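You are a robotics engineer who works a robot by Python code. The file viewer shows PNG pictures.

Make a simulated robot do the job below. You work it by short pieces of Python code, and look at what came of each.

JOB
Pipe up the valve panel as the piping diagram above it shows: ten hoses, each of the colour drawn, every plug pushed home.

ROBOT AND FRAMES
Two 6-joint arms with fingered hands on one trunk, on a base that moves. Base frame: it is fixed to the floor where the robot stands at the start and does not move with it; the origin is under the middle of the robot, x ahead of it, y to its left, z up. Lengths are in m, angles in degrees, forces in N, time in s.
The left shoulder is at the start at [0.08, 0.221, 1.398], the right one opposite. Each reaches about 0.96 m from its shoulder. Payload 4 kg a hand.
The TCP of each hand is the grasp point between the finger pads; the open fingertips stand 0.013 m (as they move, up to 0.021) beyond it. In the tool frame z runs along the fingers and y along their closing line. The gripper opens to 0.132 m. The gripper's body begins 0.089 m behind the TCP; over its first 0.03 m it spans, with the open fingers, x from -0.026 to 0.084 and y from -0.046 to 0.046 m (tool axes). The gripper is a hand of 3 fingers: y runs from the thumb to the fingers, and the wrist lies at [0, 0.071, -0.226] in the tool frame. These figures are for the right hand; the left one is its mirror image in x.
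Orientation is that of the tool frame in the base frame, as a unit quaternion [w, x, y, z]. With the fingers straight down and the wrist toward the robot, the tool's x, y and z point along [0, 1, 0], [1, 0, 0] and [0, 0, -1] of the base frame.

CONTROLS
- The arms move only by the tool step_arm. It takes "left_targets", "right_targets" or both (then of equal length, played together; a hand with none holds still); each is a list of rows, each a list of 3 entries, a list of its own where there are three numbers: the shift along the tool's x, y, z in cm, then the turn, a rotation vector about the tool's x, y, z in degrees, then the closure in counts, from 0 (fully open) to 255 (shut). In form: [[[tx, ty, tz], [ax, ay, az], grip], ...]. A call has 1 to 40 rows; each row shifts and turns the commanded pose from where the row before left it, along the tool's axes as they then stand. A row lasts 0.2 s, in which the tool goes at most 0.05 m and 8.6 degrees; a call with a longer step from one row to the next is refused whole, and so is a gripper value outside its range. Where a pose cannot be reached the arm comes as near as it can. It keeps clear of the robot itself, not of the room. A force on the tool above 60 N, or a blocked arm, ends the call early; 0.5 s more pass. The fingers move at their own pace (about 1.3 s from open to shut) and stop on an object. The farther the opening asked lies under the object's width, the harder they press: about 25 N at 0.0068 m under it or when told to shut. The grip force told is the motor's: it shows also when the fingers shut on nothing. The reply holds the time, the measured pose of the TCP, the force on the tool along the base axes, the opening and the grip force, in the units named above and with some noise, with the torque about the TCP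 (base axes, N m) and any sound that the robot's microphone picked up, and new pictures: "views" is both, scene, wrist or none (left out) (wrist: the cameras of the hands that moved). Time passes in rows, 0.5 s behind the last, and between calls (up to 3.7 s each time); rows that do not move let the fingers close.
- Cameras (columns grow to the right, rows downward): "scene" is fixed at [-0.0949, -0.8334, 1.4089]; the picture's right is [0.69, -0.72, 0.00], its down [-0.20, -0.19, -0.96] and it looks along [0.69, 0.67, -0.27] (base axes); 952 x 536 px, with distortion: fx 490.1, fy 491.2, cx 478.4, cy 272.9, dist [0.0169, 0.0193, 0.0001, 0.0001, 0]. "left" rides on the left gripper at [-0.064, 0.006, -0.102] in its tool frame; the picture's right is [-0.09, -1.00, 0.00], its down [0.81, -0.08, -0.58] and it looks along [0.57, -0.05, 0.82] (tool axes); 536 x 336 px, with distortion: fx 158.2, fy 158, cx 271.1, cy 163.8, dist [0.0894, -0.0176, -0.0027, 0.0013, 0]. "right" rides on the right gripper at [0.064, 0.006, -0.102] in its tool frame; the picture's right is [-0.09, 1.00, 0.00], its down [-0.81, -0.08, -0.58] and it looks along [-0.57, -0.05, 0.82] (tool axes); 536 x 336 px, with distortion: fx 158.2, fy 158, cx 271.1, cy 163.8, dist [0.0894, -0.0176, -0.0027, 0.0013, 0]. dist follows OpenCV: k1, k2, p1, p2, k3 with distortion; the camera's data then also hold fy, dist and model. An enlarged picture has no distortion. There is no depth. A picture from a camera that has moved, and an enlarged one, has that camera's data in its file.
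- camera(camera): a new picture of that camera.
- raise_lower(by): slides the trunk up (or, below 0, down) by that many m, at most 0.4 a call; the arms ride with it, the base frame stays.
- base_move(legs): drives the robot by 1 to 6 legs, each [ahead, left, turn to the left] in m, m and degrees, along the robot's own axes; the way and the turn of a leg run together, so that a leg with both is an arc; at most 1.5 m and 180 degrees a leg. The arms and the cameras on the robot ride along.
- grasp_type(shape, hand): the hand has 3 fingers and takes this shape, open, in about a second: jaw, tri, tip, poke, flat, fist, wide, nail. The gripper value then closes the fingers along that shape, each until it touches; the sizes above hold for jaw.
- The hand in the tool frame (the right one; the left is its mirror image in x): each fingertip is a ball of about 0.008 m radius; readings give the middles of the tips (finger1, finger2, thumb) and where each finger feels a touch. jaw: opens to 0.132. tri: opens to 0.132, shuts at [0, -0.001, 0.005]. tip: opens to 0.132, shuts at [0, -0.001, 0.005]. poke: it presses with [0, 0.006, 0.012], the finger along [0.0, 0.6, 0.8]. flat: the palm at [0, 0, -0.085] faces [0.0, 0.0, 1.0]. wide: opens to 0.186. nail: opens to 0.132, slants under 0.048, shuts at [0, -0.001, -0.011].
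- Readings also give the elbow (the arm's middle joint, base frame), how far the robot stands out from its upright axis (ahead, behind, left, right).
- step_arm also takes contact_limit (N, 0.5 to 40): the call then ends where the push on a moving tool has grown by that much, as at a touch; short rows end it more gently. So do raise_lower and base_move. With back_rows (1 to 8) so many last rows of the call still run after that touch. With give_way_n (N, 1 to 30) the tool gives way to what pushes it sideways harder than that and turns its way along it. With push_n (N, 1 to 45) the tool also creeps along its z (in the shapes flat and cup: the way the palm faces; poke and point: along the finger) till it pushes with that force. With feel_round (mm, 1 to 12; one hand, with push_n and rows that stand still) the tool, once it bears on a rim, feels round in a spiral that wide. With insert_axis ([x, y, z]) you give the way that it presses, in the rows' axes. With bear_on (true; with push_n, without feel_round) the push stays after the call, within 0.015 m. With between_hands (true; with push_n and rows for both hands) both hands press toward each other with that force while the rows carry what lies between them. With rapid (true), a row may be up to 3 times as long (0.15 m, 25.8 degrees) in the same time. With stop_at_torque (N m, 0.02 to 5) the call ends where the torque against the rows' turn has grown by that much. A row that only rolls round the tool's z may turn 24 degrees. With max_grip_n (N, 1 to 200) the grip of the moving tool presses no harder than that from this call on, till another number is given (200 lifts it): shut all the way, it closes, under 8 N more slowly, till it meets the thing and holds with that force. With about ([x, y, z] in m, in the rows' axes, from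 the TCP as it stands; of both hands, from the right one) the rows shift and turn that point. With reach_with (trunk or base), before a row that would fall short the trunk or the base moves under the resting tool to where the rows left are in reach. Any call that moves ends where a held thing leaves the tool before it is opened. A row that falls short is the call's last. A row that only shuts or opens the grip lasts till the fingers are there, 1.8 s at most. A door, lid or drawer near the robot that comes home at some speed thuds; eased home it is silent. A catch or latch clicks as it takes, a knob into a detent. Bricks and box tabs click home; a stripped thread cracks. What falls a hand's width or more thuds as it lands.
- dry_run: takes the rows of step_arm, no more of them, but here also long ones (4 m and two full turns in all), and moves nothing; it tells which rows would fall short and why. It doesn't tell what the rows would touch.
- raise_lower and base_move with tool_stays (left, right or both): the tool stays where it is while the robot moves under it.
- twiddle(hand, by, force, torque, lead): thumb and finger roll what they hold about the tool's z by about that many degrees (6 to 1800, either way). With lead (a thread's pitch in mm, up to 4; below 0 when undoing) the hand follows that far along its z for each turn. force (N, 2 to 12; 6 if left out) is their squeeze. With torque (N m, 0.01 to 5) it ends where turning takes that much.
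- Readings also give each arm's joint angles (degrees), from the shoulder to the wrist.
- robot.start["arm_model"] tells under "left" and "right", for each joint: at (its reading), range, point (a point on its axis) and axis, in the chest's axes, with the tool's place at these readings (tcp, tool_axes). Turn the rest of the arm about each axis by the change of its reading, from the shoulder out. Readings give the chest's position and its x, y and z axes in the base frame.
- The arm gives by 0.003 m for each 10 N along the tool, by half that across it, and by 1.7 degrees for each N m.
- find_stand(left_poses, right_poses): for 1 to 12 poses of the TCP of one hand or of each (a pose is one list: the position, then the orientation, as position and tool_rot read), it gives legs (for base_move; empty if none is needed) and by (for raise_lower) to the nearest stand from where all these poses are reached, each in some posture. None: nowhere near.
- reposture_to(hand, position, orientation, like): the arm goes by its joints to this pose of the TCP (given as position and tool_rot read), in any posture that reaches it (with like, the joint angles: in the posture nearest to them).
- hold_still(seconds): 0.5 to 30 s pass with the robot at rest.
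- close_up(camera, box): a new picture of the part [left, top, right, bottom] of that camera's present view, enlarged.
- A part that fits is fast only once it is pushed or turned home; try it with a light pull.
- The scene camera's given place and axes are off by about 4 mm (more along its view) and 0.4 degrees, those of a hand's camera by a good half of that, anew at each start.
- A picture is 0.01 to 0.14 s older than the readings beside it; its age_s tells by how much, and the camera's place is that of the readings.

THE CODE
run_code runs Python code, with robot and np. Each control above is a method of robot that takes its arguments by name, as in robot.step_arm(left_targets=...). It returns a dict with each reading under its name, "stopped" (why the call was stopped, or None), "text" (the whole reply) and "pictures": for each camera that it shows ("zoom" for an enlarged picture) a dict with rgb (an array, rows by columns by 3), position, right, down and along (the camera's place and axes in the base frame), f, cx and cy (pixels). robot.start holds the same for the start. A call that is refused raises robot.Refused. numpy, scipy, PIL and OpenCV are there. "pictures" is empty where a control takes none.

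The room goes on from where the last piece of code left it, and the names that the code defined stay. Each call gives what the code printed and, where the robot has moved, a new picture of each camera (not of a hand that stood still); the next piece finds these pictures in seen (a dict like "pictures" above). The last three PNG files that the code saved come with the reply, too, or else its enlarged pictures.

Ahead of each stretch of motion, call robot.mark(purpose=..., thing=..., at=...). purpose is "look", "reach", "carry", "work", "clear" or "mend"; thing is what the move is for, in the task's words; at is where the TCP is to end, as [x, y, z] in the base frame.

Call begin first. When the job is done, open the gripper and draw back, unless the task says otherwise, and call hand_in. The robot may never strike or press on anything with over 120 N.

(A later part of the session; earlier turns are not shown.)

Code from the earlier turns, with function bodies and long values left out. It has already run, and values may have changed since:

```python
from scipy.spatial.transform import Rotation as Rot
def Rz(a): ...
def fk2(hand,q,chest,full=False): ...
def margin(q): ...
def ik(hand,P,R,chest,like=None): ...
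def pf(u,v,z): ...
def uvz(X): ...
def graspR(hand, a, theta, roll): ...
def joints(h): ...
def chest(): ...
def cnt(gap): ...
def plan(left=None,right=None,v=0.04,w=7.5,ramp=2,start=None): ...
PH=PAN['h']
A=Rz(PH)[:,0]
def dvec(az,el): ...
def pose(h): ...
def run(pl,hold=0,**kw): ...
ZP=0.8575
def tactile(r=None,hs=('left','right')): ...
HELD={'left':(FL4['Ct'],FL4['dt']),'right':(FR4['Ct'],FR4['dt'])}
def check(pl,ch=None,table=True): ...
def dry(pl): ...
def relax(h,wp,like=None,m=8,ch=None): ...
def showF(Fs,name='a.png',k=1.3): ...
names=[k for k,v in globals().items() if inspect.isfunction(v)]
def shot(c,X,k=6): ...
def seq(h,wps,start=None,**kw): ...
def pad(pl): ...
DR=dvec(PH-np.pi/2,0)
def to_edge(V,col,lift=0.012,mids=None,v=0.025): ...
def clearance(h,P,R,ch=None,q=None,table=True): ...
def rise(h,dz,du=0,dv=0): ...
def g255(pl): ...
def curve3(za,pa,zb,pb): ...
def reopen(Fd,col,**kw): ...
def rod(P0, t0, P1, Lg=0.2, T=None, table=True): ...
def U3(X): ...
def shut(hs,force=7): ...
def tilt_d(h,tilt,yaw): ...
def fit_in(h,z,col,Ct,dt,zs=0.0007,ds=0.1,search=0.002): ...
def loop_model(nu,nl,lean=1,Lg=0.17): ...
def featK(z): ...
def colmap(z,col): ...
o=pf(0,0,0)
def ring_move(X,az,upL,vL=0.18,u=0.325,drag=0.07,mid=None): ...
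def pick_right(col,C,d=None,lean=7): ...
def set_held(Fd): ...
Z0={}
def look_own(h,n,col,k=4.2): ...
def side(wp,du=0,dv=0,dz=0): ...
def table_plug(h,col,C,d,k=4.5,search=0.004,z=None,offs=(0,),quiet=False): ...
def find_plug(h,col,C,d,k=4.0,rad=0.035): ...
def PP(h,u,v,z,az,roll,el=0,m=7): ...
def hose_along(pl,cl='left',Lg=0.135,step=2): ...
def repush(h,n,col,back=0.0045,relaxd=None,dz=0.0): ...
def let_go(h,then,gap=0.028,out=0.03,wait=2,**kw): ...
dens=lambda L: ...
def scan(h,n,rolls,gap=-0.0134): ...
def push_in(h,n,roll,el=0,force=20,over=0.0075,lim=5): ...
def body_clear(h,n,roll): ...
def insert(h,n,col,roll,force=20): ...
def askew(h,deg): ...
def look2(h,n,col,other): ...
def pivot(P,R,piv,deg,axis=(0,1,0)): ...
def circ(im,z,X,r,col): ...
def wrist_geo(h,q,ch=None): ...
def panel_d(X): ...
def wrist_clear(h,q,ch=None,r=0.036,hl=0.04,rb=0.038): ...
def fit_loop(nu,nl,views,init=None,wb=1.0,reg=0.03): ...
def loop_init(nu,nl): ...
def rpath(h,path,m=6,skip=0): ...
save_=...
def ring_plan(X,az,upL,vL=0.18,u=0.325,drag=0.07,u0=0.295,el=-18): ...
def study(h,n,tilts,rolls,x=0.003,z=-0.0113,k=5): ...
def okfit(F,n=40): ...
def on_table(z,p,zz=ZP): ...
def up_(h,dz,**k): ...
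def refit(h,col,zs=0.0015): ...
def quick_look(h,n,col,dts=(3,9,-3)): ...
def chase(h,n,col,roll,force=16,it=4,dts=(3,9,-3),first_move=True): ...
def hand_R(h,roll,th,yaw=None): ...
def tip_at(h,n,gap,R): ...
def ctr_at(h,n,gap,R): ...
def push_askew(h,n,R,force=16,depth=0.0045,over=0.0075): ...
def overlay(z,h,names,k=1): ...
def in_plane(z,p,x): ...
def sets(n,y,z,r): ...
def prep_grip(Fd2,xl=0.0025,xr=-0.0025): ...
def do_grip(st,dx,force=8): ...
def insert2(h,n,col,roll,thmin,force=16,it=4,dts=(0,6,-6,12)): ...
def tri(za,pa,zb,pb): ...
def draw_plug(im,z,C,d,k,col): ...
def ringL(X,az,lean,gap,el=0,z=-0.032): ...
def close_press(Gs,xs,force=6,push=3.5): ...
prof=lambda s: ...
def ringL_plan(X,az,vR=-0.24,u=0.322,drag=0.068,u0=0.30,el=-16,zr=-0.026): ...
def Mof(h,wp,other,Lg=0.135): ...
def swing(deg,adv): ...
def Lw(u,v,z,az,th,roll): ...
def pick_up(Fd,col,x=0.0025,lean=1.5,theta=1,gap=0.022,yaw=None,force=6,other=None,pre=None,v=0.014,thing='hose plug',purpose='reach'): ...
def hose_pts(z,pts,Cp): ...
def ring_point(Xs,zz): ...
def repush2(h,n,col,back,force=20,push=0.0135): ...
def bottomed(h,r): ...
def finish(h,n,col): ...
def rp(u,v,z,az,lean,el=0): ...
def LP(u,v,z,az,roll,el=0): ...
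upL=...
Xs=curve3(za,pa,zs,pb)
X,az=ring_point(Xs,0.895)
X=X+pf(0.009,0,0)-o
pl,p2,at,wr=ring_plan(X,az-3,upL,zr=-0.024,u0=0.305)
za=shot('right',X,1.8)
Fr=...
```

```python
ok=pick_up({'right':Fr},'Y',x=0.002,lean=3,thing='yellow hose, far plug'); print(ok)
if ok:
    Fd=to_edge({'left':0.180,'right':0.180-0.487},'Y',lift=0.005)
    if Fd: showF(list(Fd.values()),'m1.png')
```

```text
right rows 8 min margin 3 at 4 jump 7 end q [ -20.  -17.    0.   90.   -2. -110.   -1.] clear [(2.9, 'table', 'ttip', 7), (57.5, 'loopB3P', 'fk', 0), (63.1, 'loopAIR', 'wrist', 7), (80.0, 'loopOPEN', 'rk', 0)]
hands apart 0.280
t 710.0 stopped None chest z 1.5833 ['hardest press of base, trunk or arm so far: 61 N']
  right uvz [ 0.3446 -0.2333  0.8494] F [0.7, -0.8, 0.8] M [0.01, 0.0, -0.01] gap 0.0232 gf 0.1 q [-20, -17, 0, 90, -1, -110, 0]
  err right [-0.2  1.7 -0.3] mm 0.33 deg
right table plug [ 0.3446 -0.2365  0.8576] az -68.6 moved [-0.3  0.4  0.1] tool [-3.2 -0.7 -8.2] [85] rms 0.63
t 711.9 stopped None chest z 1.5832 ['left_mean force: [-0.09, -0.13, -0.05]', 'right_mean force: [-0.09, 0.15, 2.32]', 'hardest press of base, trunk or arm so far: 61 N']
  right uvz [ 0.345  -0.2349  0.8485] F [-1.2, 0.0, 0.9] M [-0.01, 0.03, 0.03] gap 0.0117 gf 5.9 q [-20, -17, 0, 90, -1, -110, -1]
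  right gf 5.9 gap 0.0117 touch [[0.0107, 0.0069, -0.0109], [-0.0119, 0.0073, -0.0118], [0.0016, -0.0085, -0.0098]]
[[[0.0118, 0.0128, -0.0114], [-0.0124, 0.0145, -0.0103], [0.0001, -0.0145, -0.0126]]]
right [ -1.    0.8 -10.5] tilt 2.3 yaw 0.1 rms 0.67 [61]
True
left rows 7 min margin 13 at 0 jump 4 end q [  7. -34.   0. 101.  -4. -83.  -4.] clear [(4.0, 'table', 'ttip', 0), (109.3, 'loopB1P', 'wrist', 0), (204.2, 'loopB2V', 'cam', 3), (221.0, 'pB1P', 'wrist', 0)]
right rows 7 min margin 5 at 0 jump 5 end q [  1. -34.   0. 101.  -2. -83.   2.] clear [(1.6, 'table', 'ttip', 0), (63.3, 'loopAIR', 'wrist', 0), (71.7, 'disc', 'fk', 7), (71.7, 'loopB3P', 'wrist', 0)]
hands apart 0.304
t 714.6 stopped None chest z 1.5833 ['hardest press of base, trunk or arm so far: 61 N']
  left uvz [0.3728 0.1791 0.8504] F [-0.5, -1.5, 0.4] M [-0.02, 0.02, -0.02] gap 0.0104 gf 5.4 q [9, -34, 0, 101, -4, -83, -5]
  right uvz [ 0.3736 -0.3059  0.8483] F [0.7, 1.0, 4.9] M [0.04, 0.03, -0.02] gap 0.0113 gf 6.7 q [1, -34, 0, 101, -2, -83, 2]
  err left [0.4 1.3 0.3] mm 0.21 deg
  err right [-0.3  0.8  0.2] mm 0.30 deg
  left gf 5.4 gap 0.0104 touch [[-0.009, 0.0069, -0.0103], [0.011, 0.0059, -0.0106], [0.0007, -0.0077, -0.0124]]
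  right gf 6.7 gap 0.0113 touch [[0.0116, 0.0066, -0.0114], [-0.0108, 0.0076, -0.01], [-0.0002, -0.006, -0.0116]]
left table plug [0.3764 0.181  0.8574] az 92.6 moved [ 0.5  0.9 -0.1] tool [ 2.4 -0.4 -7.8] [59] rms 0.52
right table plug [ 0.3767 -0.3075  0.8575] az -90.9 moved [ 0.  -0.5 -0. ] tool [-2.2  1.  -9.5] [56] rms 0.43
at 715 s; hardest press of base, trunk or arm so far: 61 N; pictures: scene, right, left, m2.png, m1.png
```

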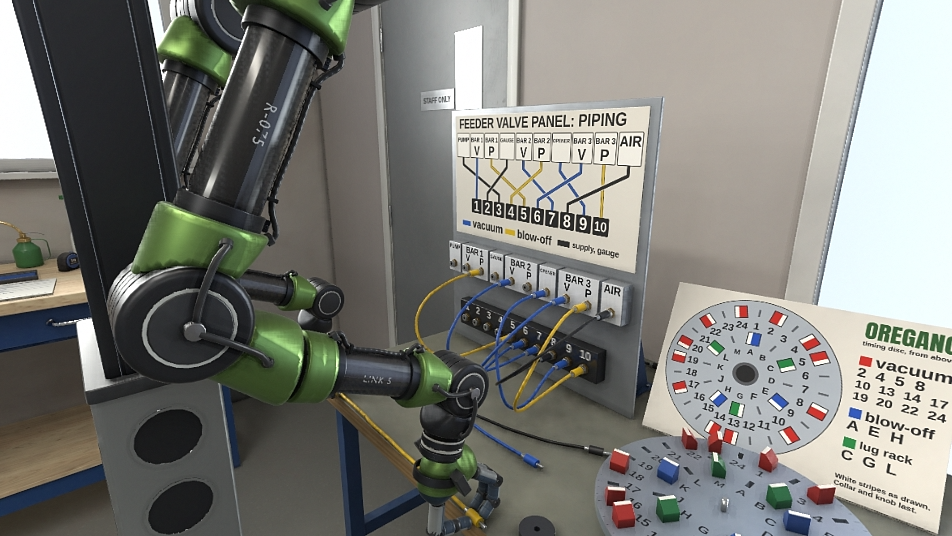

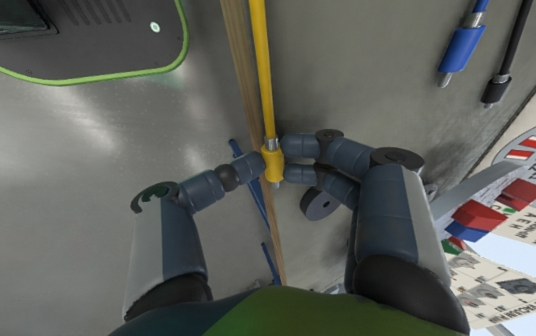

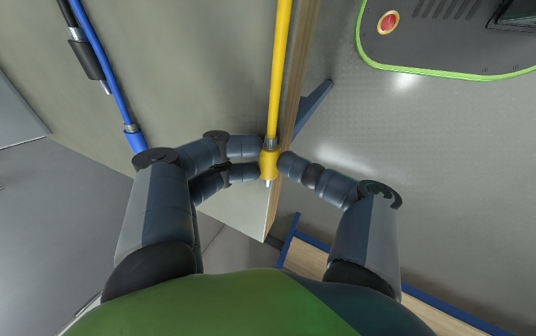

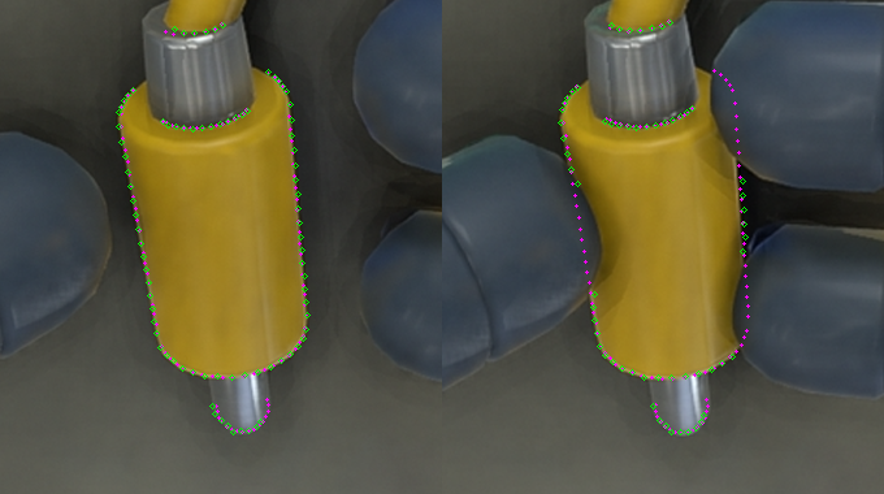

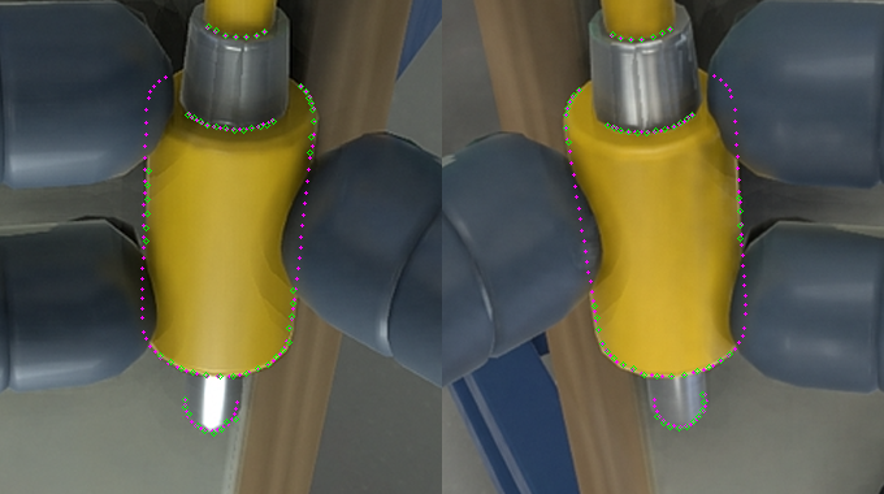

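```python
Fd2=reopen(Fd,'Y',x=0.0026,theta={'left':8.5,'right':5},z={'left':-0.0104,'right':-0.0112},lean=26)
Gs=list(Fd2.values())
if all(okfit(G) for G in Gs) and all(abs(G['Ct'][1])<0.0035 for G in Gs):
    st,dx=prep_grip(Fd2,0.0025,-0.0025); ok=do_grip(st,dx,force=6.5); print(ok)
    Gs+= [refit(h,'Y') for h in('left','right')]
showF(Gs,'m1.png',0.9)
```

```text
t 716.7 stopped None chest z 1.5832 ['hardest press of base, trunk or arm so far: 61 N']
  left uvz [0.3714 0.1803 0.8475] F [-0.3, -0.4, 0.7] M [-0.03, 0.0, 0.0] gap 0.0205 gf 0.0 q [-2, -35, 0, 100, -6, -81, 11]
  right uvz [ 0.3716 -0.3064  0.8472] F [0.3, -0.1, 0.5] M [-0.05, 0.01, -0.03] gap 0.021 gf 0.0 q [-2, -35, 0, 101, -3, -81, 6]
  err left [ 0.4  0.1 -0.2] mm 0.12 deg
  err right [-0.2 -0.5  0.1] mm 0.47 deg
left table plug [0.3786 0.18   0.8574] az 91.2 moved [-2.5 -0.7 -0.1] tool [  1.9  -2.2 -11.9] [88] rms 0.78
right table plug [ 0.3788 -0.3076  0.8575] az -91.6 moved [-2.6  0.1  0.1] tool [ -2.3  -2.  -12.3] [87] rms 0.52
  left gf 6.9 gap 0.0117 touch [[-0.0108, 0.0072, -0.0126], [0.0121, 0.0064, -0.0099], [-0.0004, -0.0071, -0.0138]]
  right gf 6.6 gap 0.0117 touch [[0.0105, 0.0075, -0.0105], [-0.0121, 0.0072, -0.0101], [0.0009, -0.0063, -0.0133]]
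True
left [  2.7   0.2 -11.2] tilt 8.6 yaw 1.1 rms 0.36 [56]
right [ -2.2   0.5 -12.4] tilt 1.9 yaw 0.5 rms 0.43 [60]
at 718 s; hardest press of base, trunk or arm so far: 61 N; pictures: scene, left, m1.png
```

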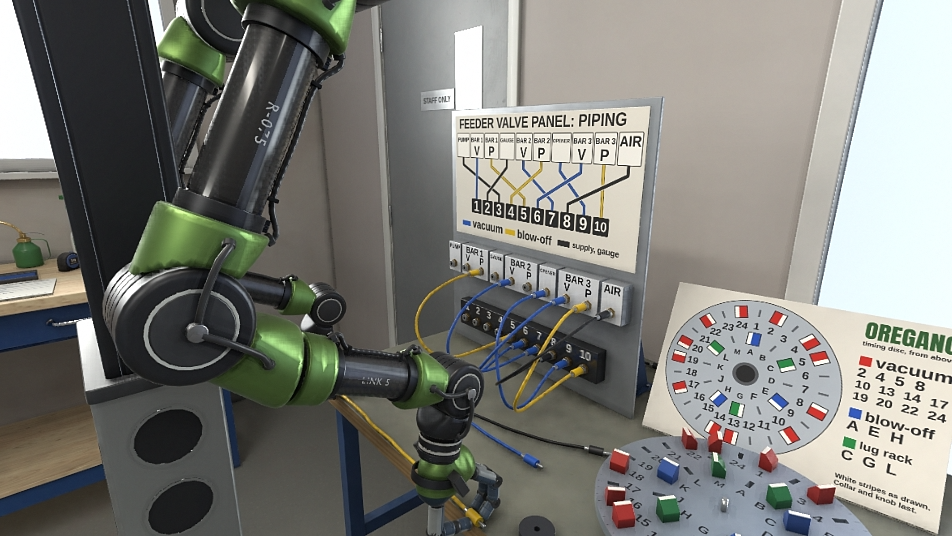

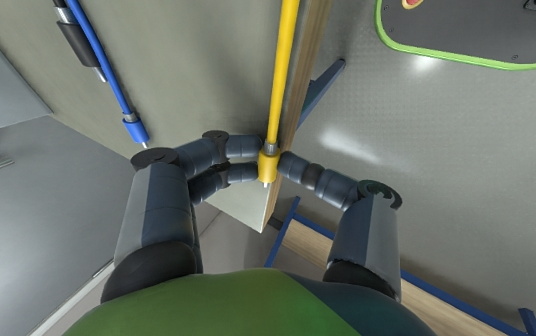

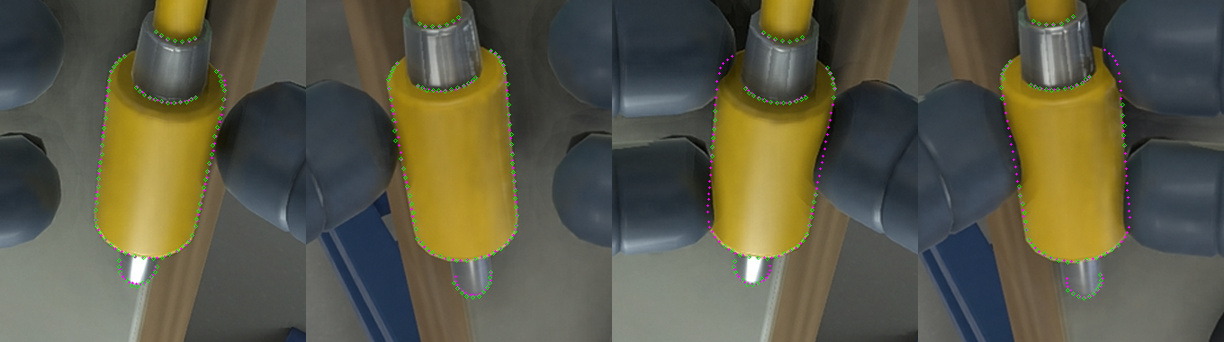

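```python
for h in('left','right'): Z0[h]=HELD[h][0][2]
R4=hand_R('left',62,10)
wl=[rise('left',0.012,0.001),PP('left',0.35,0.195,0.925,82,28,12),PP('left',0.28,0.205,0.945,62,39,14),PP('left',0.185,0.185,0.94,38,52,9),PP('left',0.11,0.125,0.937,14,60,3),tip_at('left','4',0.02,R4),tip_at('left','4',0.008,R4)]
wr=[rise('right',0.010,0.001),PP('right',0.36,-0.28,0.885,-92,24,4),PP('right',0.345,-0.255,0.888,-96,22,5),PP('right',0.335,-0.225,0.888,-102,20,6),PP('right',0.33,-0.215,0.886,-106,20,6),PP('right',0.325,-0.21,0.885,-108,20,6),PP('right',0.324,-0.209,0.885,-108,20,6)]
pl=plan(left=wl,right=wr,v=0.03); check(pl)
q=joints('left')
for i,(x,y) in enumerate(zip(pl['left'],pl['right'])):
    q=ik('left',x[0],x[1],chest(),q); tl=x[0]+x[1]@(HELD['left'][0]-HELD['left'][1]*0.02); tr=y[0]+y[1]@(HELD['right'][0]-HELD['right'][1]*0.02)
    print(i,uvz(x[0]),round(np.linalg.norm(tl-tr),3),[c for c in clearance('left',x[0],x[1],q=q) if c[2] not in('wrist','flange2')][:3],wrist_clear('left',q)[0])
```

```text
left rows 19 min margin 27 at 3 jump 16 end q [  9.  16.   0.  57.  24. -71. -98.] clear [(3.3, 'loopB1P', 'rk', 12), (3.5, 'table', 'rtip', 0), (17.3, 's4', 'ftip', 19), (18.3, 'sB1V', 'wrist', 19)]
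right rows 19 min margin 18 at 11 jump 6 end q [-30. -20.   0.  98.  10. -96.  49.] clear [(4.0, 'table', 'ttip', 0), (64.1, 'loopB3P', 'rk', 19), (73.5, 'disc', 'fk', 0), (79.2, 'loopAIR', 'rk', 19)]
hands apart 0.263
0 [0.3713 0.1797 0.8474] 0.448 [(3.5, 'table', 'rtip'), (142.3, 'loopB1P', 'rk'), (251.4, 'loopB3V', 'cam')] (np.float64(330.5), 'pB1P', 'wcyl')
1 [0.3723 0.1797 0.8573] 0.448 [(9.0, 'table', 'ttip'), (140.0, 'loopB1P', 'rk'), (204.0, 'loopB2V', 'cam')] (np.float64(331.7), 'pB1P', 'wcyl')
2 [0.3693 0.1824 0.8765] 0.446 [(24.0, 'table', 'ttip'), (133.4, 'loopB1P', 'rk'), (203.7, 'loopB2V', 'rk')] (np.float64(331.2), 'pB1P', 'wcyl')
3 [0.3567 0.191  0.9019] 0.442 [(47.4, 'table', 'ttip'), (120.9, 'loopB1P', 'rk'), (196.7, 'loopB2V', 'rk')] (np.float64(326.7), 'pB1P', 'wcyl')
4 [0.3392 0.196  0.9181] 0.436 [(63.0, 'table', 'ttip'), (108.2, 'loopB1P', 'rk'), (188.1, 'loopB2V', 'rk')] (np.float64(323.7), 'pB1P', 'wcyl')
5 [0.3192 0.1981 0.9272] 0.432 [(70.9, 'table', 'tm'), (96.4, 'loopB1P', 'rk'), (182.0, 'loopB2V', 'rk')] (np.float64(327.3), 'pB1P', 'wball')
6 [0.2967 0.2004 0.9336] 0.431 [(72.8, 'table', 'tk'), (83.9, 'loopB1P', 'rk'), (176.3, 'loopB2V', 'rk')] (np.float64(319.3), 'pB1P', 'wball')
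7 [0.274  0.2027 0.936 ] 0.43 [(71.1, 'table', 'tk'), (71.4, 'loopB1P', 'rk'), (172.5, 'loopB2V', 'rk')] (np.float64(310.0), 'pB1P', 'wball')
8 [0.2511 0.2021 0.9357] 0.426 [(58.3, 'loopB1P', 'rk'), (67.2, 'table', 'tk'), (169.5, 'loopB2V', 'rk')] (np.float64(295.8), 'pB1P', 'wball')
9 [0.227  0.1968 0.9347] 0.419 [(43.0, 'loopB1P', 'rk'), (62.4, 'table', 'tk'), (163.8, 'loopB2V', 'rk')] (np.float64(278.3), 'pB1P', 'wball')
10 [0.203  0.1884 0.9337] 0.41 [(26.6, 'loopB1P', 'rk'), (57.3, 'table', 'tk'), (157.1, 'loopB2V', 'rk')] (np.float64(258.8), 'pB1P', 'wball')
11 [0.1805 0.1786 0.9328] 0.404 [(13.4, 'loopB1P', 'rk'), (52.3, 'table', 'tk'), (151.1, 'loopB2V', 'rk')] (np.float64(239.1), 'pB1P', 'wball')
12 [0.1602 0.1658 0.9323] 0.397 [(3.3, 'loopB1P', 'rk'), (49.5, 'table', 'tk'), (134.2, 'pB1P', 'fk')] (np.float64(213.9), 'pB1P', 'wball')
13 [0.1408 0.148  0.9319] 0.388 [(8.3, 'loopB1P', 'rk'), (46.6, 'table', 'tk'), (114.9, 'pB1P', 'fk')] (np.float64(185.7), 'pB1P', 'wball')
14 [0.1214 0.1281 0.9314] 0.379 [(14.7, 'loopB1P', 'rp'), (43.4, 'table', 'tk'), (97.6, 'pB1P', 'fk')] (np.float64(154.9), 'pB1P', 'wball')
15 [0.1012 0.1078 0.9309] 0.372 [(18.4, 'loopB1P', 'cam'), (40.8, 'table', 'tk'), (84.1, 'pB1P', 'fk')] (np.float64(122.0), 'pB1P', 'wball')
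16 [0.0831 0.0842 0.9301] 0.363 [(9.7, 'loopB1P', 'cam'), (39.4, 'table', 'tk'), (66.1, 'p5', 'fd')] (np.float64(88.7), 'pB1P', 'wball')
17 [0.0631 0.0623 0.9293] 0.358 [(37.9, 'p5', 'ftip'), (38.0, 'table', 'tk'), (45.5, 's4', 'ftip')] (np.float64(54.5), 'pB1P', 'wball')
18 [0.045  0.0552 0.9291] 0.364 [(25.9, 'p5', 'ftip'), (27.1, 's4', 'ftip'), (37.2, 'table', 'tk')] (np.float64(34.5), 'pB1P', 'wball')
19 [0.0351 0.0553 0.9291] 0.37 [(17.3, 's4', 'ftip'), (24.9, 'p5', 'ftip'), (29.4, 'lowblock', 'fdj')] (np.float64(29.5), 'pB1P', 'wball')
at 718 s; hardest press of base, trunk or arm so far: 61 N; pictures: none, as the robot has not moved
```

```python
wl=[rise('left',0.012,0.001,-0.002),PP('left',0.35,0.19,0.915,82,28,10),PP('left',0.28,0.205,0.932,62,39,12),PP('left',0.185,0.19,0.926,38,51,8),PP('left',0.112,0.135,0.926,14,60,3),tip_at('left','4',0.02,R4),tip_at('left','4',0.008,R4)]
wr=[rise('right',0.010,0.001,0.004),PP('right',0.36,-0.27,0.885,-92,24,4),PP('right',0.345,-0.24,0.888,-96,22,5),PP('right',0.335,-0.215,0.888,-102,20,6),PP('right',0.33,-0.21,0.886,-106,20,6),PP('right',0.325,-0.21,0.885,-108,20,6),PP('right',0.324,-0.209,0.885,-108,20,6)]
pl=plan(left=wl,right=wr,v=0.03); check(pl)
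if dry(pl):
    robot.mark(purpose='carry',thing='yellow hose to socket 4',at=wl[-1][0].round(3).tolist())
    r=run(pl); tactile()
    if not r['stopped']: ok=insert2('left','4','Y',62,10,force=18)
    tactile()
    zs=shot('scene',pf(0.2,-0.03,0.93),2.2); save_(zs,'m1.png',1.2)
```

```text
left rows 19 min margin 28 at 3 jump 14 end q [  9.  16.   0.  57.  24. -71. -98.] clear [(3.5, 'table', 'rtip', 0), (10.2, 'loopB1P', 'flange2', 18), (17.3, 's4', 'ftip', 19), (18.3, 'sB1V', 'wrist', 19)]
right rows 19 min margin 18 at 10 jump 7 end q [-30. -20.   0.  98.  10. -96.  49.] clear [(4.0, 'table', 'ttip', 0), (64.1, 'loopB3P', 'rk', 19), (73.5, 'disc', 'fk', 0), (79.2, 'loopAIR', 'rk', 19)]
hands apart 0.255
left hand would fall short: row 8, 9, 10, 11, 12, 13, 14 (row 8: the arm would meet the robot's body; short by 0.011 m and 3.0 degrees; another posture of the arm reaches the last pose; with reach_with the robot looks for a place from which the rows are in reach)
left fingertips at the last pose, as now bent (base frame): [[0.696, -0.081, 0.944], [0.72, -0.08, 0.946], [0.708, -0.066, 0.922]]
right fingertips at the last pose, as now bent (base frame): [[0.412, -0.307, 0.886], [0.402, -0.328, 0.89], [0.383, -0.308, 0.881]]
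at 718 s; hardest press of base, trunk or arm so far: 61 N; pictures: scene
```

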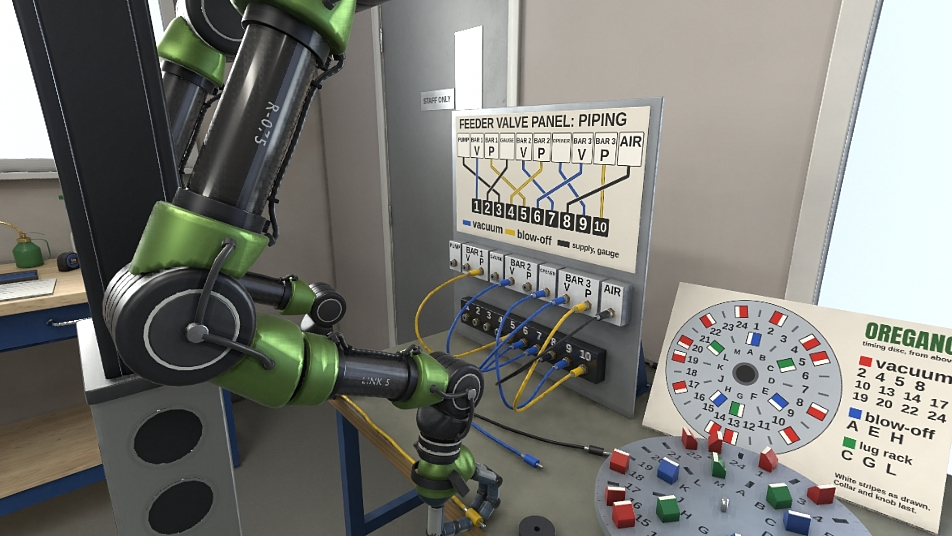

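```python
def qs(h,path):
    q=joints(h); out=[]
    for x in path:
        q2=ik(h,x[0],x[1],chest(),q); q=q if q2 is None else q2; out.append(q)
    return np.array(out)
print(qs('left',pl['left']).round(0)[5:16])
for a2,r2,a3,r3,v3 in[(62,30,36,40,0.185),(55,30,28,40,0.185),(66,27,40,36,0.185)]:
    wl[2]=PP('left',0.275,0.20,0.928,a2,r2,12); wl[3]=PP('left',0.185,v3,0.921,a3,r3,8); wl[4]=PP('left',0.112,0.133,0.924,12,55,3)
    pl=plan(left=wl,right=wr,v=0.03); check(pl); print(dry(pl))
```

```text
[[ -2. -36.   0. 111. -18. -78.  -5.]
 [  5. -36.   0. 111. -18. -71. -17.]
 [ 12. -34.   0. 109. -15. -65. -30.]
 [ 18. -30.   0. 107.  -8. -63. -45.]
 [ 22. -26.   0. 104.  -2. -62. -56.]
 [ 23. -22.   0. 100.   4. -62. -67.]
 [ 24. -18.   0.  96.  10. -63. -75.]
 [ 24. -13.   0.  91.  14. -66. -82.]
 [ 22.  -8.   0.  86.  17. -68. -88.]
 [ 20.  -3.   0.  80.  21. -70. -93.]
 [ 17.   2.   0.  75.  22. -71. -95.]]
left rows 19 min margin 28 at 3 jump 12 end q [  9.  16.   0.  57.  24. -71. -98.] clear [(3.5, 'table', 'rtip', 0), (9.9, 'loopB1P', 'flange2', 17), (17.3, 's4', 'ftip', 19), (18.3, 'sB1V', 'wrist', 19)]
right rows 19 min margin 18 at 10 jump 7 end q [-30. -20.   0.  98.  10. -96.  49.] clear [(4.0, 'table', 'ttip', 0), (64.1, 'loopB3P', 'rk', 19), (73.5, 'disc', 'fk', 0), (79.2, 'loopAIR', 'rk', 19)]
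hands apart 0.247
True
left rows 19 min margin 28 at 3 jump 13 end q [  9.  16.   0.  57.  24. -71. -98.] clear [(3.5, 'table', 'rtip', 0), (9.9, 'loopB1P', 'flange2', 17), (17.3, 's4', 'ftip', 19), (18.3, 'sB1V', 'wrist', 19)]
right rows 19 min margin 18 at 11 jump 7 end q [-30. -20.   0.  98.  10. -96.  49.] clear [(4.0, 'table', 'ttip', 0), (64.1, 'loopB3P', 'rk', 19), (73.5, 'disc', 'fk', 0), (79.2, 'loopAIR', 'rk', 19)]
hands apart 0.251
True
left rows 20 min margin 27 at 4 jump 11 end q [  9.  16.   0.  57.  24. -71. -98.] clear [(3.5, 'table', 'rtip', 0), (9.7, 'loopB1P', 'flange2', 18), (17.3, 's4', 'ftip', 20), (18.3, 'sB1V', 'wrist', 20)]
right rows 20 min margin 18 at 10 jump 7 end q [-30. -20.   0.  98.  10. -96.  49.] clear [(4.0, 'table', 'ttip', 0), (64.1, 'loopB3P', 'rk', 20), (73.5, 'disc', 'fk', 0), (79.2, 'loopAIR', 'rk', 20)]
hands apart 0.238
True
at 718 s; hardest press of base, trunk or arm so far: 61 N; pictures: scene
```

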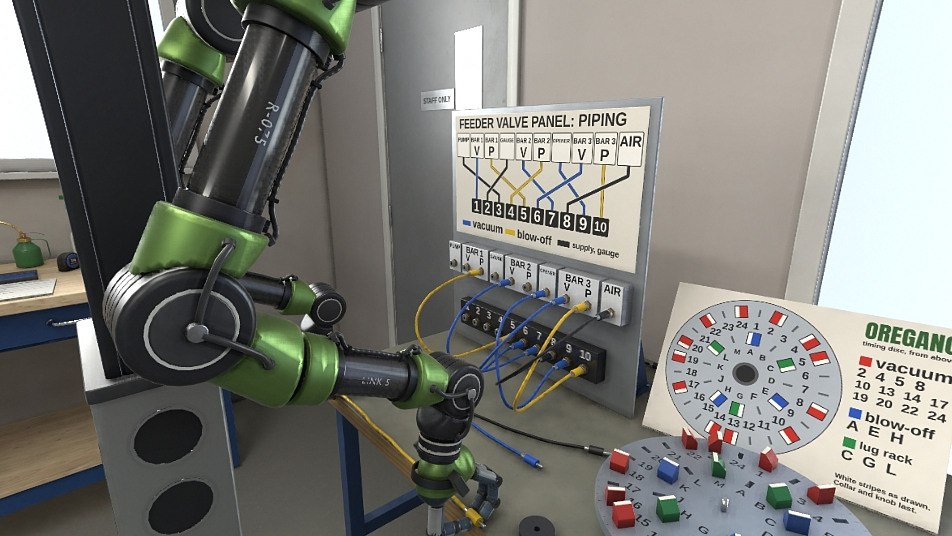

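```python
wl[2]=PP('left',0.275,0.20,0.928,62,30,12); wl[3]=PP('left',0.185,0.185,0.921,36,40,8)
pl=plan(left=wl,right=wr,v=0.03)
robot.mark(purpose='carry',thing='yellow hose to socket 4',at=wl[-1][0].round(3).tolist())
r=run(pl); tactile()
if not r['stopped'] and 'leant' not in r['text']: ok=insert2('left','4','Y',62,10,force=18)
tactile()
zs=shot('scene',pf(0.2,-0.03,0.93),2.2); save_(zs,'m1.png',1.2)
```

```text
t 722.9 stopped None chest z 1.5835 ['hardest press of base, trunk or arm so far: 61 N']
  left uvz [0.0341 0.0541 0.928 ] F [-0.1, -0.3, 0.3] M [0.03, -0.02, -0.05] gap 0.01 gf 6.6 q [9, 15, 0, 59, 23, -71, -97]
  right uvz [ 0.3191 -0.2102  0.8726] F [-0.7, -0.5, -0.7] M [-0.05, 0.02, 0.03] gap 0.0114 gf 6.2 q [-30, -21, 0, 98, 10, -96, 50]
  err left [ 0.8 -1.3 -1.1] mm 0.33 deg
  err right [ 1.  -0.6 -0.4] mm 0.29 deg
  left gf 6.6 gap 0.01 touch [[-0.0119, 0.0068, -0.0112], [0.0122, 0.0077, -0.0096], [-0.0004, -0.0071, -0.0129]]
  right gf 6.2 gap 0.0114 touch [[0.011, 0.0073, -0.0103], [-0.0122, 0.0072, -0.0092], [0.0003, -0.0071, -0.0125]]
left anchor [1.3 1.4 0.5] [  2.2   0.1 -10.7] tilt 8.4 yaw 1.9 rms 0.30 [53] dev 0.9
left 4 tip u,v,z mm [ 6.2 -0.3 -0.4] az 1.0 el 1.7
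  turn 1.1 wrist 9
724.1 None [-0.2  0.   0. ] 0.0099
724.8 None [-2.6  0.4  0.4] 0.0099 lat 0.0007505464074748721
t 726.1 stopped None chest z 1.5836 ['hardest press of base, trunk or arm so far: 61 N']
  left uvz [0.0165 0.0546 0.9286] F [-16.9, 1.5, 0.4] M [0.0, -0.2, 0.13] gap 0.0107 gf 18.1 q [8, 20, 0, 51, 24, -70, -98]
  left gf 18.1 gap 0.0107 touch [[-0.0108, 0.0068, -0.0126], [0.0143, 0.0091, -0.0094], [0.0002, -0.006, -0.0139]]
left 4 tip u,v,z mm [-10.3  -1.8  -1.4] az -0.1 el -0.3
NOT in 4
  left gf 18.1 gap 0.0107 touch [[-0.0108, 0.0068, -0.0126], [0.0143, 0.0091, -0.0094], [0.0002, -0.006, -0.0139]]
  right gf 5.9 gap 0.0114 touch [[0.0107, 0.0071, -0.0114], [-0.0113, 0.0057, -0.0113], [0.0001, -0.0075, -0.0137]]
at 726 s; hardest press of base, trunk or arm so far: 61 N; pictures: scene, right, left, m2.png, m1.png
```

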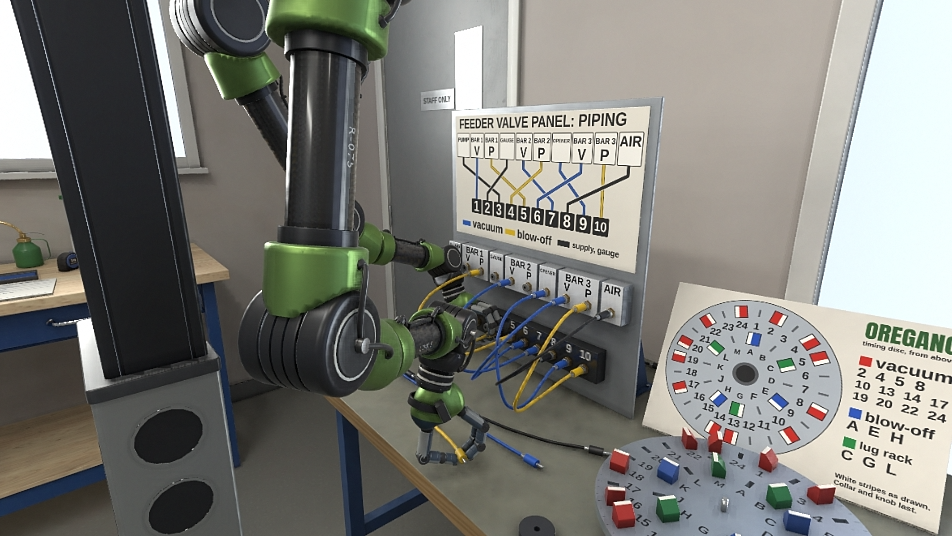

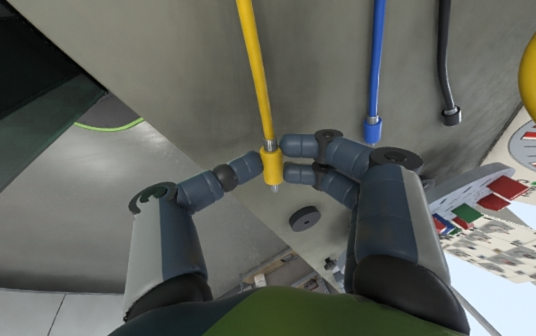

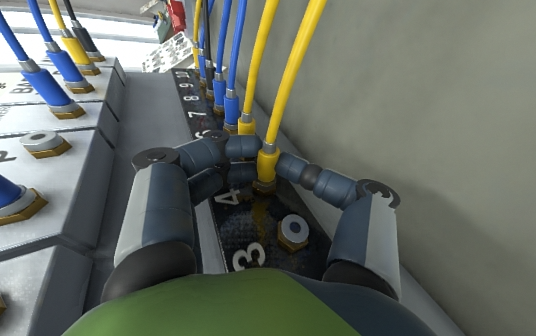

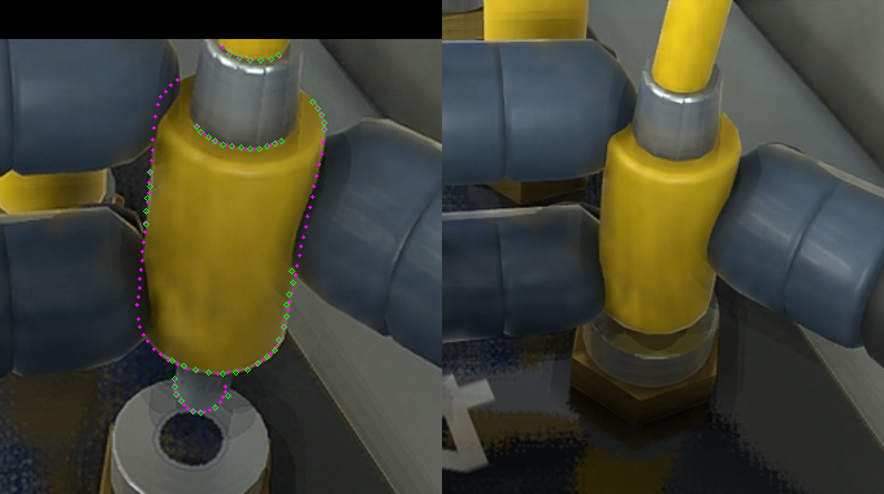

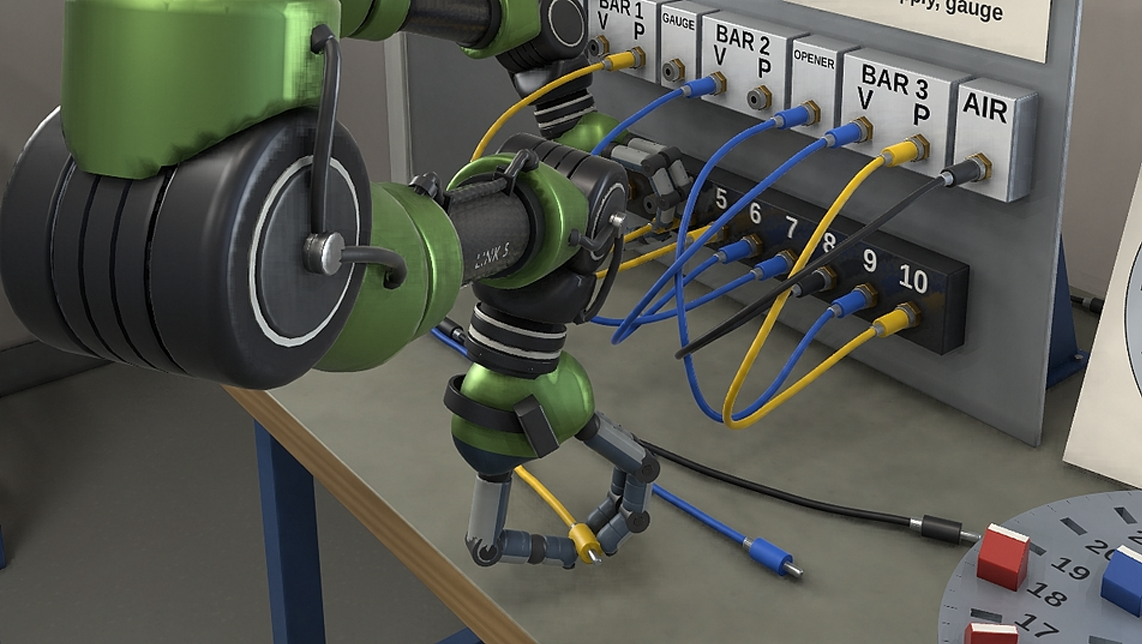

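```python
ok=finish('left','4','Y'); print(ok); tactile()
```

```text
finish [  1.4   0.9 -11.5] [49] 0.45 depth 0.009339202098068202 angle 1.6302623643041618
t 728.0 stopped None chest z 1.5828 ['hardest press of base, trunk or arm so far: 61 N']
  left uvz [0.0221 0.0555 0.9302] F [0.8, 0.1, -0.4] M [-0.02, -0.02, -0.01] gap 0.0183 gf 0.0 q [9, 18, 0, 55, 24, -71, -97]
[ 6.9  0.2 -9. ] 10.9 1.0 0.53 [82] depth 0.009546838937510349
t 729.8 stopped None chest z 1.5846 ['heard: snap', 'hardest press of base, trunk or arm so far: 61 N']
  left uvz [0.0175 0.0538 0.9287] F [-18.1, 1.2, 2.0] M [-0.03, -0.2, 0.11] gap 0.0097 gf 20.2 q [8, 20, 0, 51, 24, -70, -98]
  left gf 20.2 gap 0.0097 touch [[-0.0078, 0.0073, -0.0114], [0.0123, 0.0082, -0.0119], [0.0003, -0.0061, -0.0127]]
True
  left gf 20.2 gap 0.0097 touch [[-0.0078, 0.0073, -0.0114], [0.0123, 0.0082, -0.0119], [0.0003, -0.0061, -0.0127]]
  right gf 6.3 gap 0.0114 touch [[0.0111, 0.0064, -0.0111], [-0.0109, 0.0062, -0.0124], [-0.0001, -0.007, -0.0131]]
at 730 s; hardest press of base, trunk or arm so far: 61 N; pictures: scene, m2.png
```

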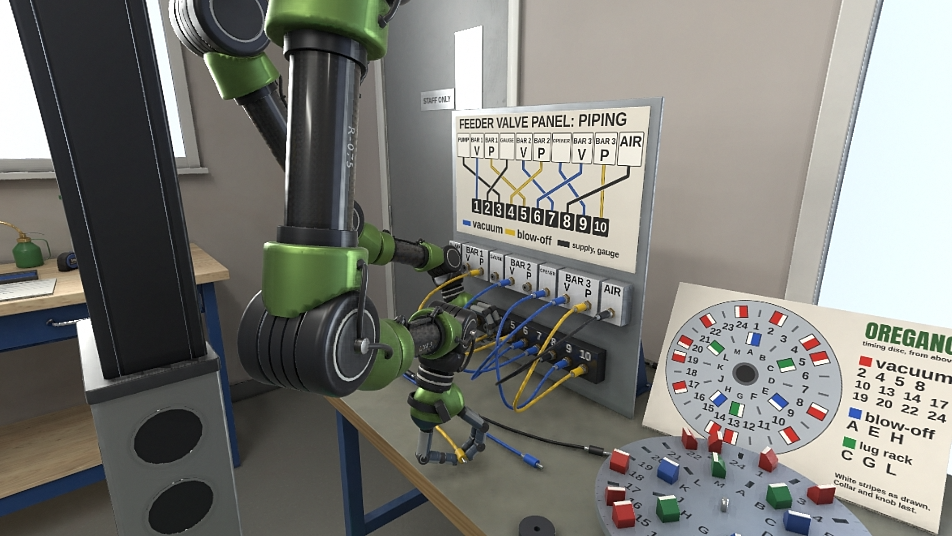

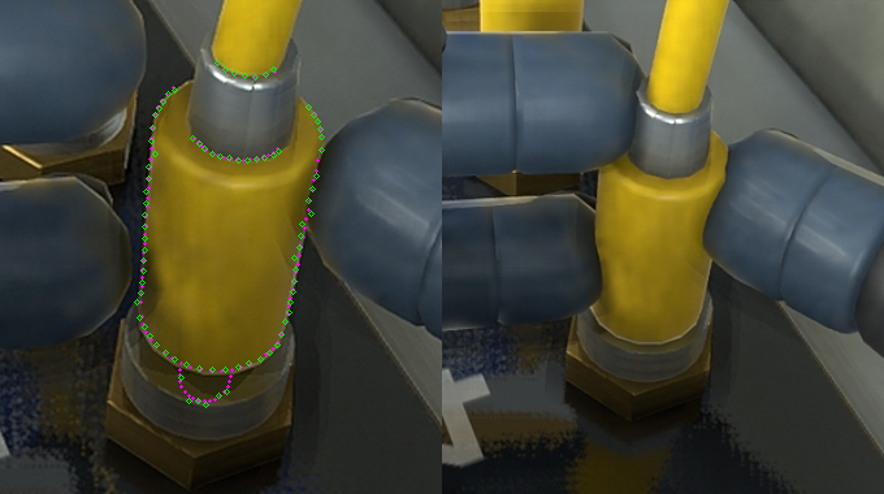

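```python
G=refit('right','Y'); Z0['right']=(Z0['right']+HELD['right'][0][2])/2
RB=hand_R('right',5,3)
wr=[PP('right',0.33,-0.15,0.905,-102,22,8),PP('right',0.315,-0.09,0.985,-80,27,22,m=5),PP('right',0.235,-0.05,1.075,-45,22,22,m=5),PP('right',0.14,-0.032,1.10,-12,9,0,m=4),relax('right',tip_at('right','B2P',0.025,RB),m=3),relax('right',tip_at('right','B2P',0.008,RB),m=2)]
pr=rpath('right',seq('right',wr,v=0.028),m=2.5)
Rx=graspR('left',A,16,66)
wl=[(pf(0.045,0.15,0.955),Rx,cnt(0.03)),(pf(0.10,0.225,0.965),graspR('left',dvec(PH+np.radians(15),0),14,48),cnt(0.03)),(pf(0.20,0.275,0.985),graspR('left',dvec(PH+np.radians(60),0),8,24),cnt(0.03))]
pL=rpath('left',let_go('left',wl,gap=0.026,v=0.03),m=5,skip=4)
pl=pad({'left':pL,'right':[pr[0]]*3+pr}); check(pl); print(dry(pl))
Q=qs('right',pl['right'])
for i,x in enumerate(pl['right']):
    d_=x[1]@HELD['right'][1]; dd=Rz(PH).T@d_
    print(i,uvz(x[0]),'az %.0f el %.0f'%(np.degrees(np.arctan2(dd[1],dd[0])),np.degrees(np.arcsin(dd[2]))),round(margin(Q[i])),clearance('right',x[0],x[1],q=Q[i])[:3])
```

```text
right [ -2.5   0.1 -12. ] tilt -1.0 yaw -0.4 rms 0.25 [62]
Traceback (most recent call last):
  File "code39", line 28, in check
    for d,k,n in clearance(h,P,R,ch,q,table)[:4]:
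                 ~~~~~~~~~^^^^^^^^^^^^^^^^^^
  File "code96", line 11, in clearance
    out=_clear0(h,P,R,ch,q,table); S=SPH.copy(); S[:,0]*=(-1 if h=='left' else 1); X=P+S[:,:3]@R.T; rr=S[:,3]; names=list(SPN)
  File "code39", line 12, in clearance
    _,_,(sh,el,wr)=fk2(h,q,ch or chest(),True); X=np.vstack([X]+[wr+(el-wr)*t for t in(0.2,0.4,0.7,1)]); rr=np.r_[rr,0.04,0.04,0.05,0.06]; names+=['fore']*3+['elbow']
                   ~~~^^^^^^^^^^^^^^^^^^^^^^^^
  File "code9", line 14, in fk2
    R=R@Rx(-s*q[4])@Ry(-q[5])@Rx(-s*q[6])@TZ; P=wr-R@WR
        ~~^^^^^^^^^
TypeError: 'numpy.ndarray' object is not callable
at 730 s; hardest press of base, trunk or arm so far: 61 N; pictures: 1821_zoom.png
```

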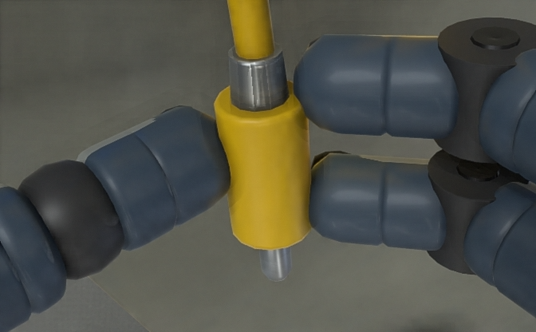

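```python
Rexit=graspR('left',A,16,66)
def Rx(a): c_,s_=np.cos(a),np.sin(a); return np.array([[1,0,0],[0,c_,-s_],[0,s_,c_]])
for h in('left','right'): P_,R_=fk2(h,joints(h),chest())[:2]; print((P_-pose(h)[0]).round(4),np.degrees(Rot.from_matrix(R_.T@pose(h)[1]).magnitude()))
# which globals do my functions rely on?
import types
used=set()
for k,f in list(globals().items()):
    if isinstance(f,types.FunctionType) and f.__globals__ is globals():
        def names(co):
            s=set(co.co_names)
            for c_ in co.co_consts:
                if isinstance(c_,types.CodeType): s|=names(c_)
            return s
        used|={n for n in names(f.__code__) if n in globals() and len(n)<=3}
print(sorted((n,type(globals()[n]).__name__) for n in used))
```

```text
[-0.005   0.0013  0.0007] 0.14483640352276944
[-0.0064  0.0015  0.0018] 0.19517392905804543
[('A', 'ndarray'), ('AM', 'dict'), ('CAL', 'dict'), ('CR', 'dict'), ('CT', 'dict'), ('Cl_', 'ndarray'), ('DL', 'ndarray'), ('DR', 'ndarray'), ('E', 'list'), ('EP', 'dict'), ('EST', 'dict'), ('IDX', 'list'), ('Kof', 'function'), ('LH', 'float'), ('Mo', 'ndarray'), ('NOM', 'dict'), ('NS', 'int'), ('OBS', 'list'), ('P', 'ndarray'), ('PAN', 'dict'), ('PH', 'float64'), ('PK', 'list'), ('PO', 'ndarray'), ('PT', 'dict'), ('R', 'ndarray'), ('RAW', 'dict'), ('RNG', 'ndarray'), ('Rof', 'function'), ('Rot', 'type'), ('Rq', 'function'), ('Rx', 'function'), ('Ry', 'function'), ('Rz', 'function'), ('SPH', 'ndarray'), ('SPN', 'list'), ('T', 'ndarray'), ('TZ', 'ndarray'), ('U3', 'function'), ('UP', 'ndarray'), ('UPN', 'list'), ('VAR', 'dict'), ('VN', 'dict'), ('Vv', 'ndarray'), ('WR', 'ndarray'), ('Z0', 'dict'), ('ZP', 'float'), ('ZT', 'float'), ('add', 'list'), ('ax', 'ndarray'), ('cnt', 'function'), ('cv2', 'module'), ('d', 'ndarray'),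 ('dry', 'function'), ('fix', 'function'), ('fk2', 'function'), ('fs', 'function'), ('h', 'str'), ('ik', 'function'), ('lay', 'function'), ('np', 'module'), ('o', 'ndarray'), ('occ', 'function'), ('pad', 'function'), ('pf', 'function'), ('raw', 'function'), ('ray', 'function'), ('rod', 'function'), ('run', 'function'), ('seq', 'function'), ('upd', 'function'), ('uvz', 'function'), ('x', 'tuple'), ('z', 'dict')]
at 730 s; hardest press of base, trunk or arm so far: 61 N; pictures: none, as the robot has not moved
```

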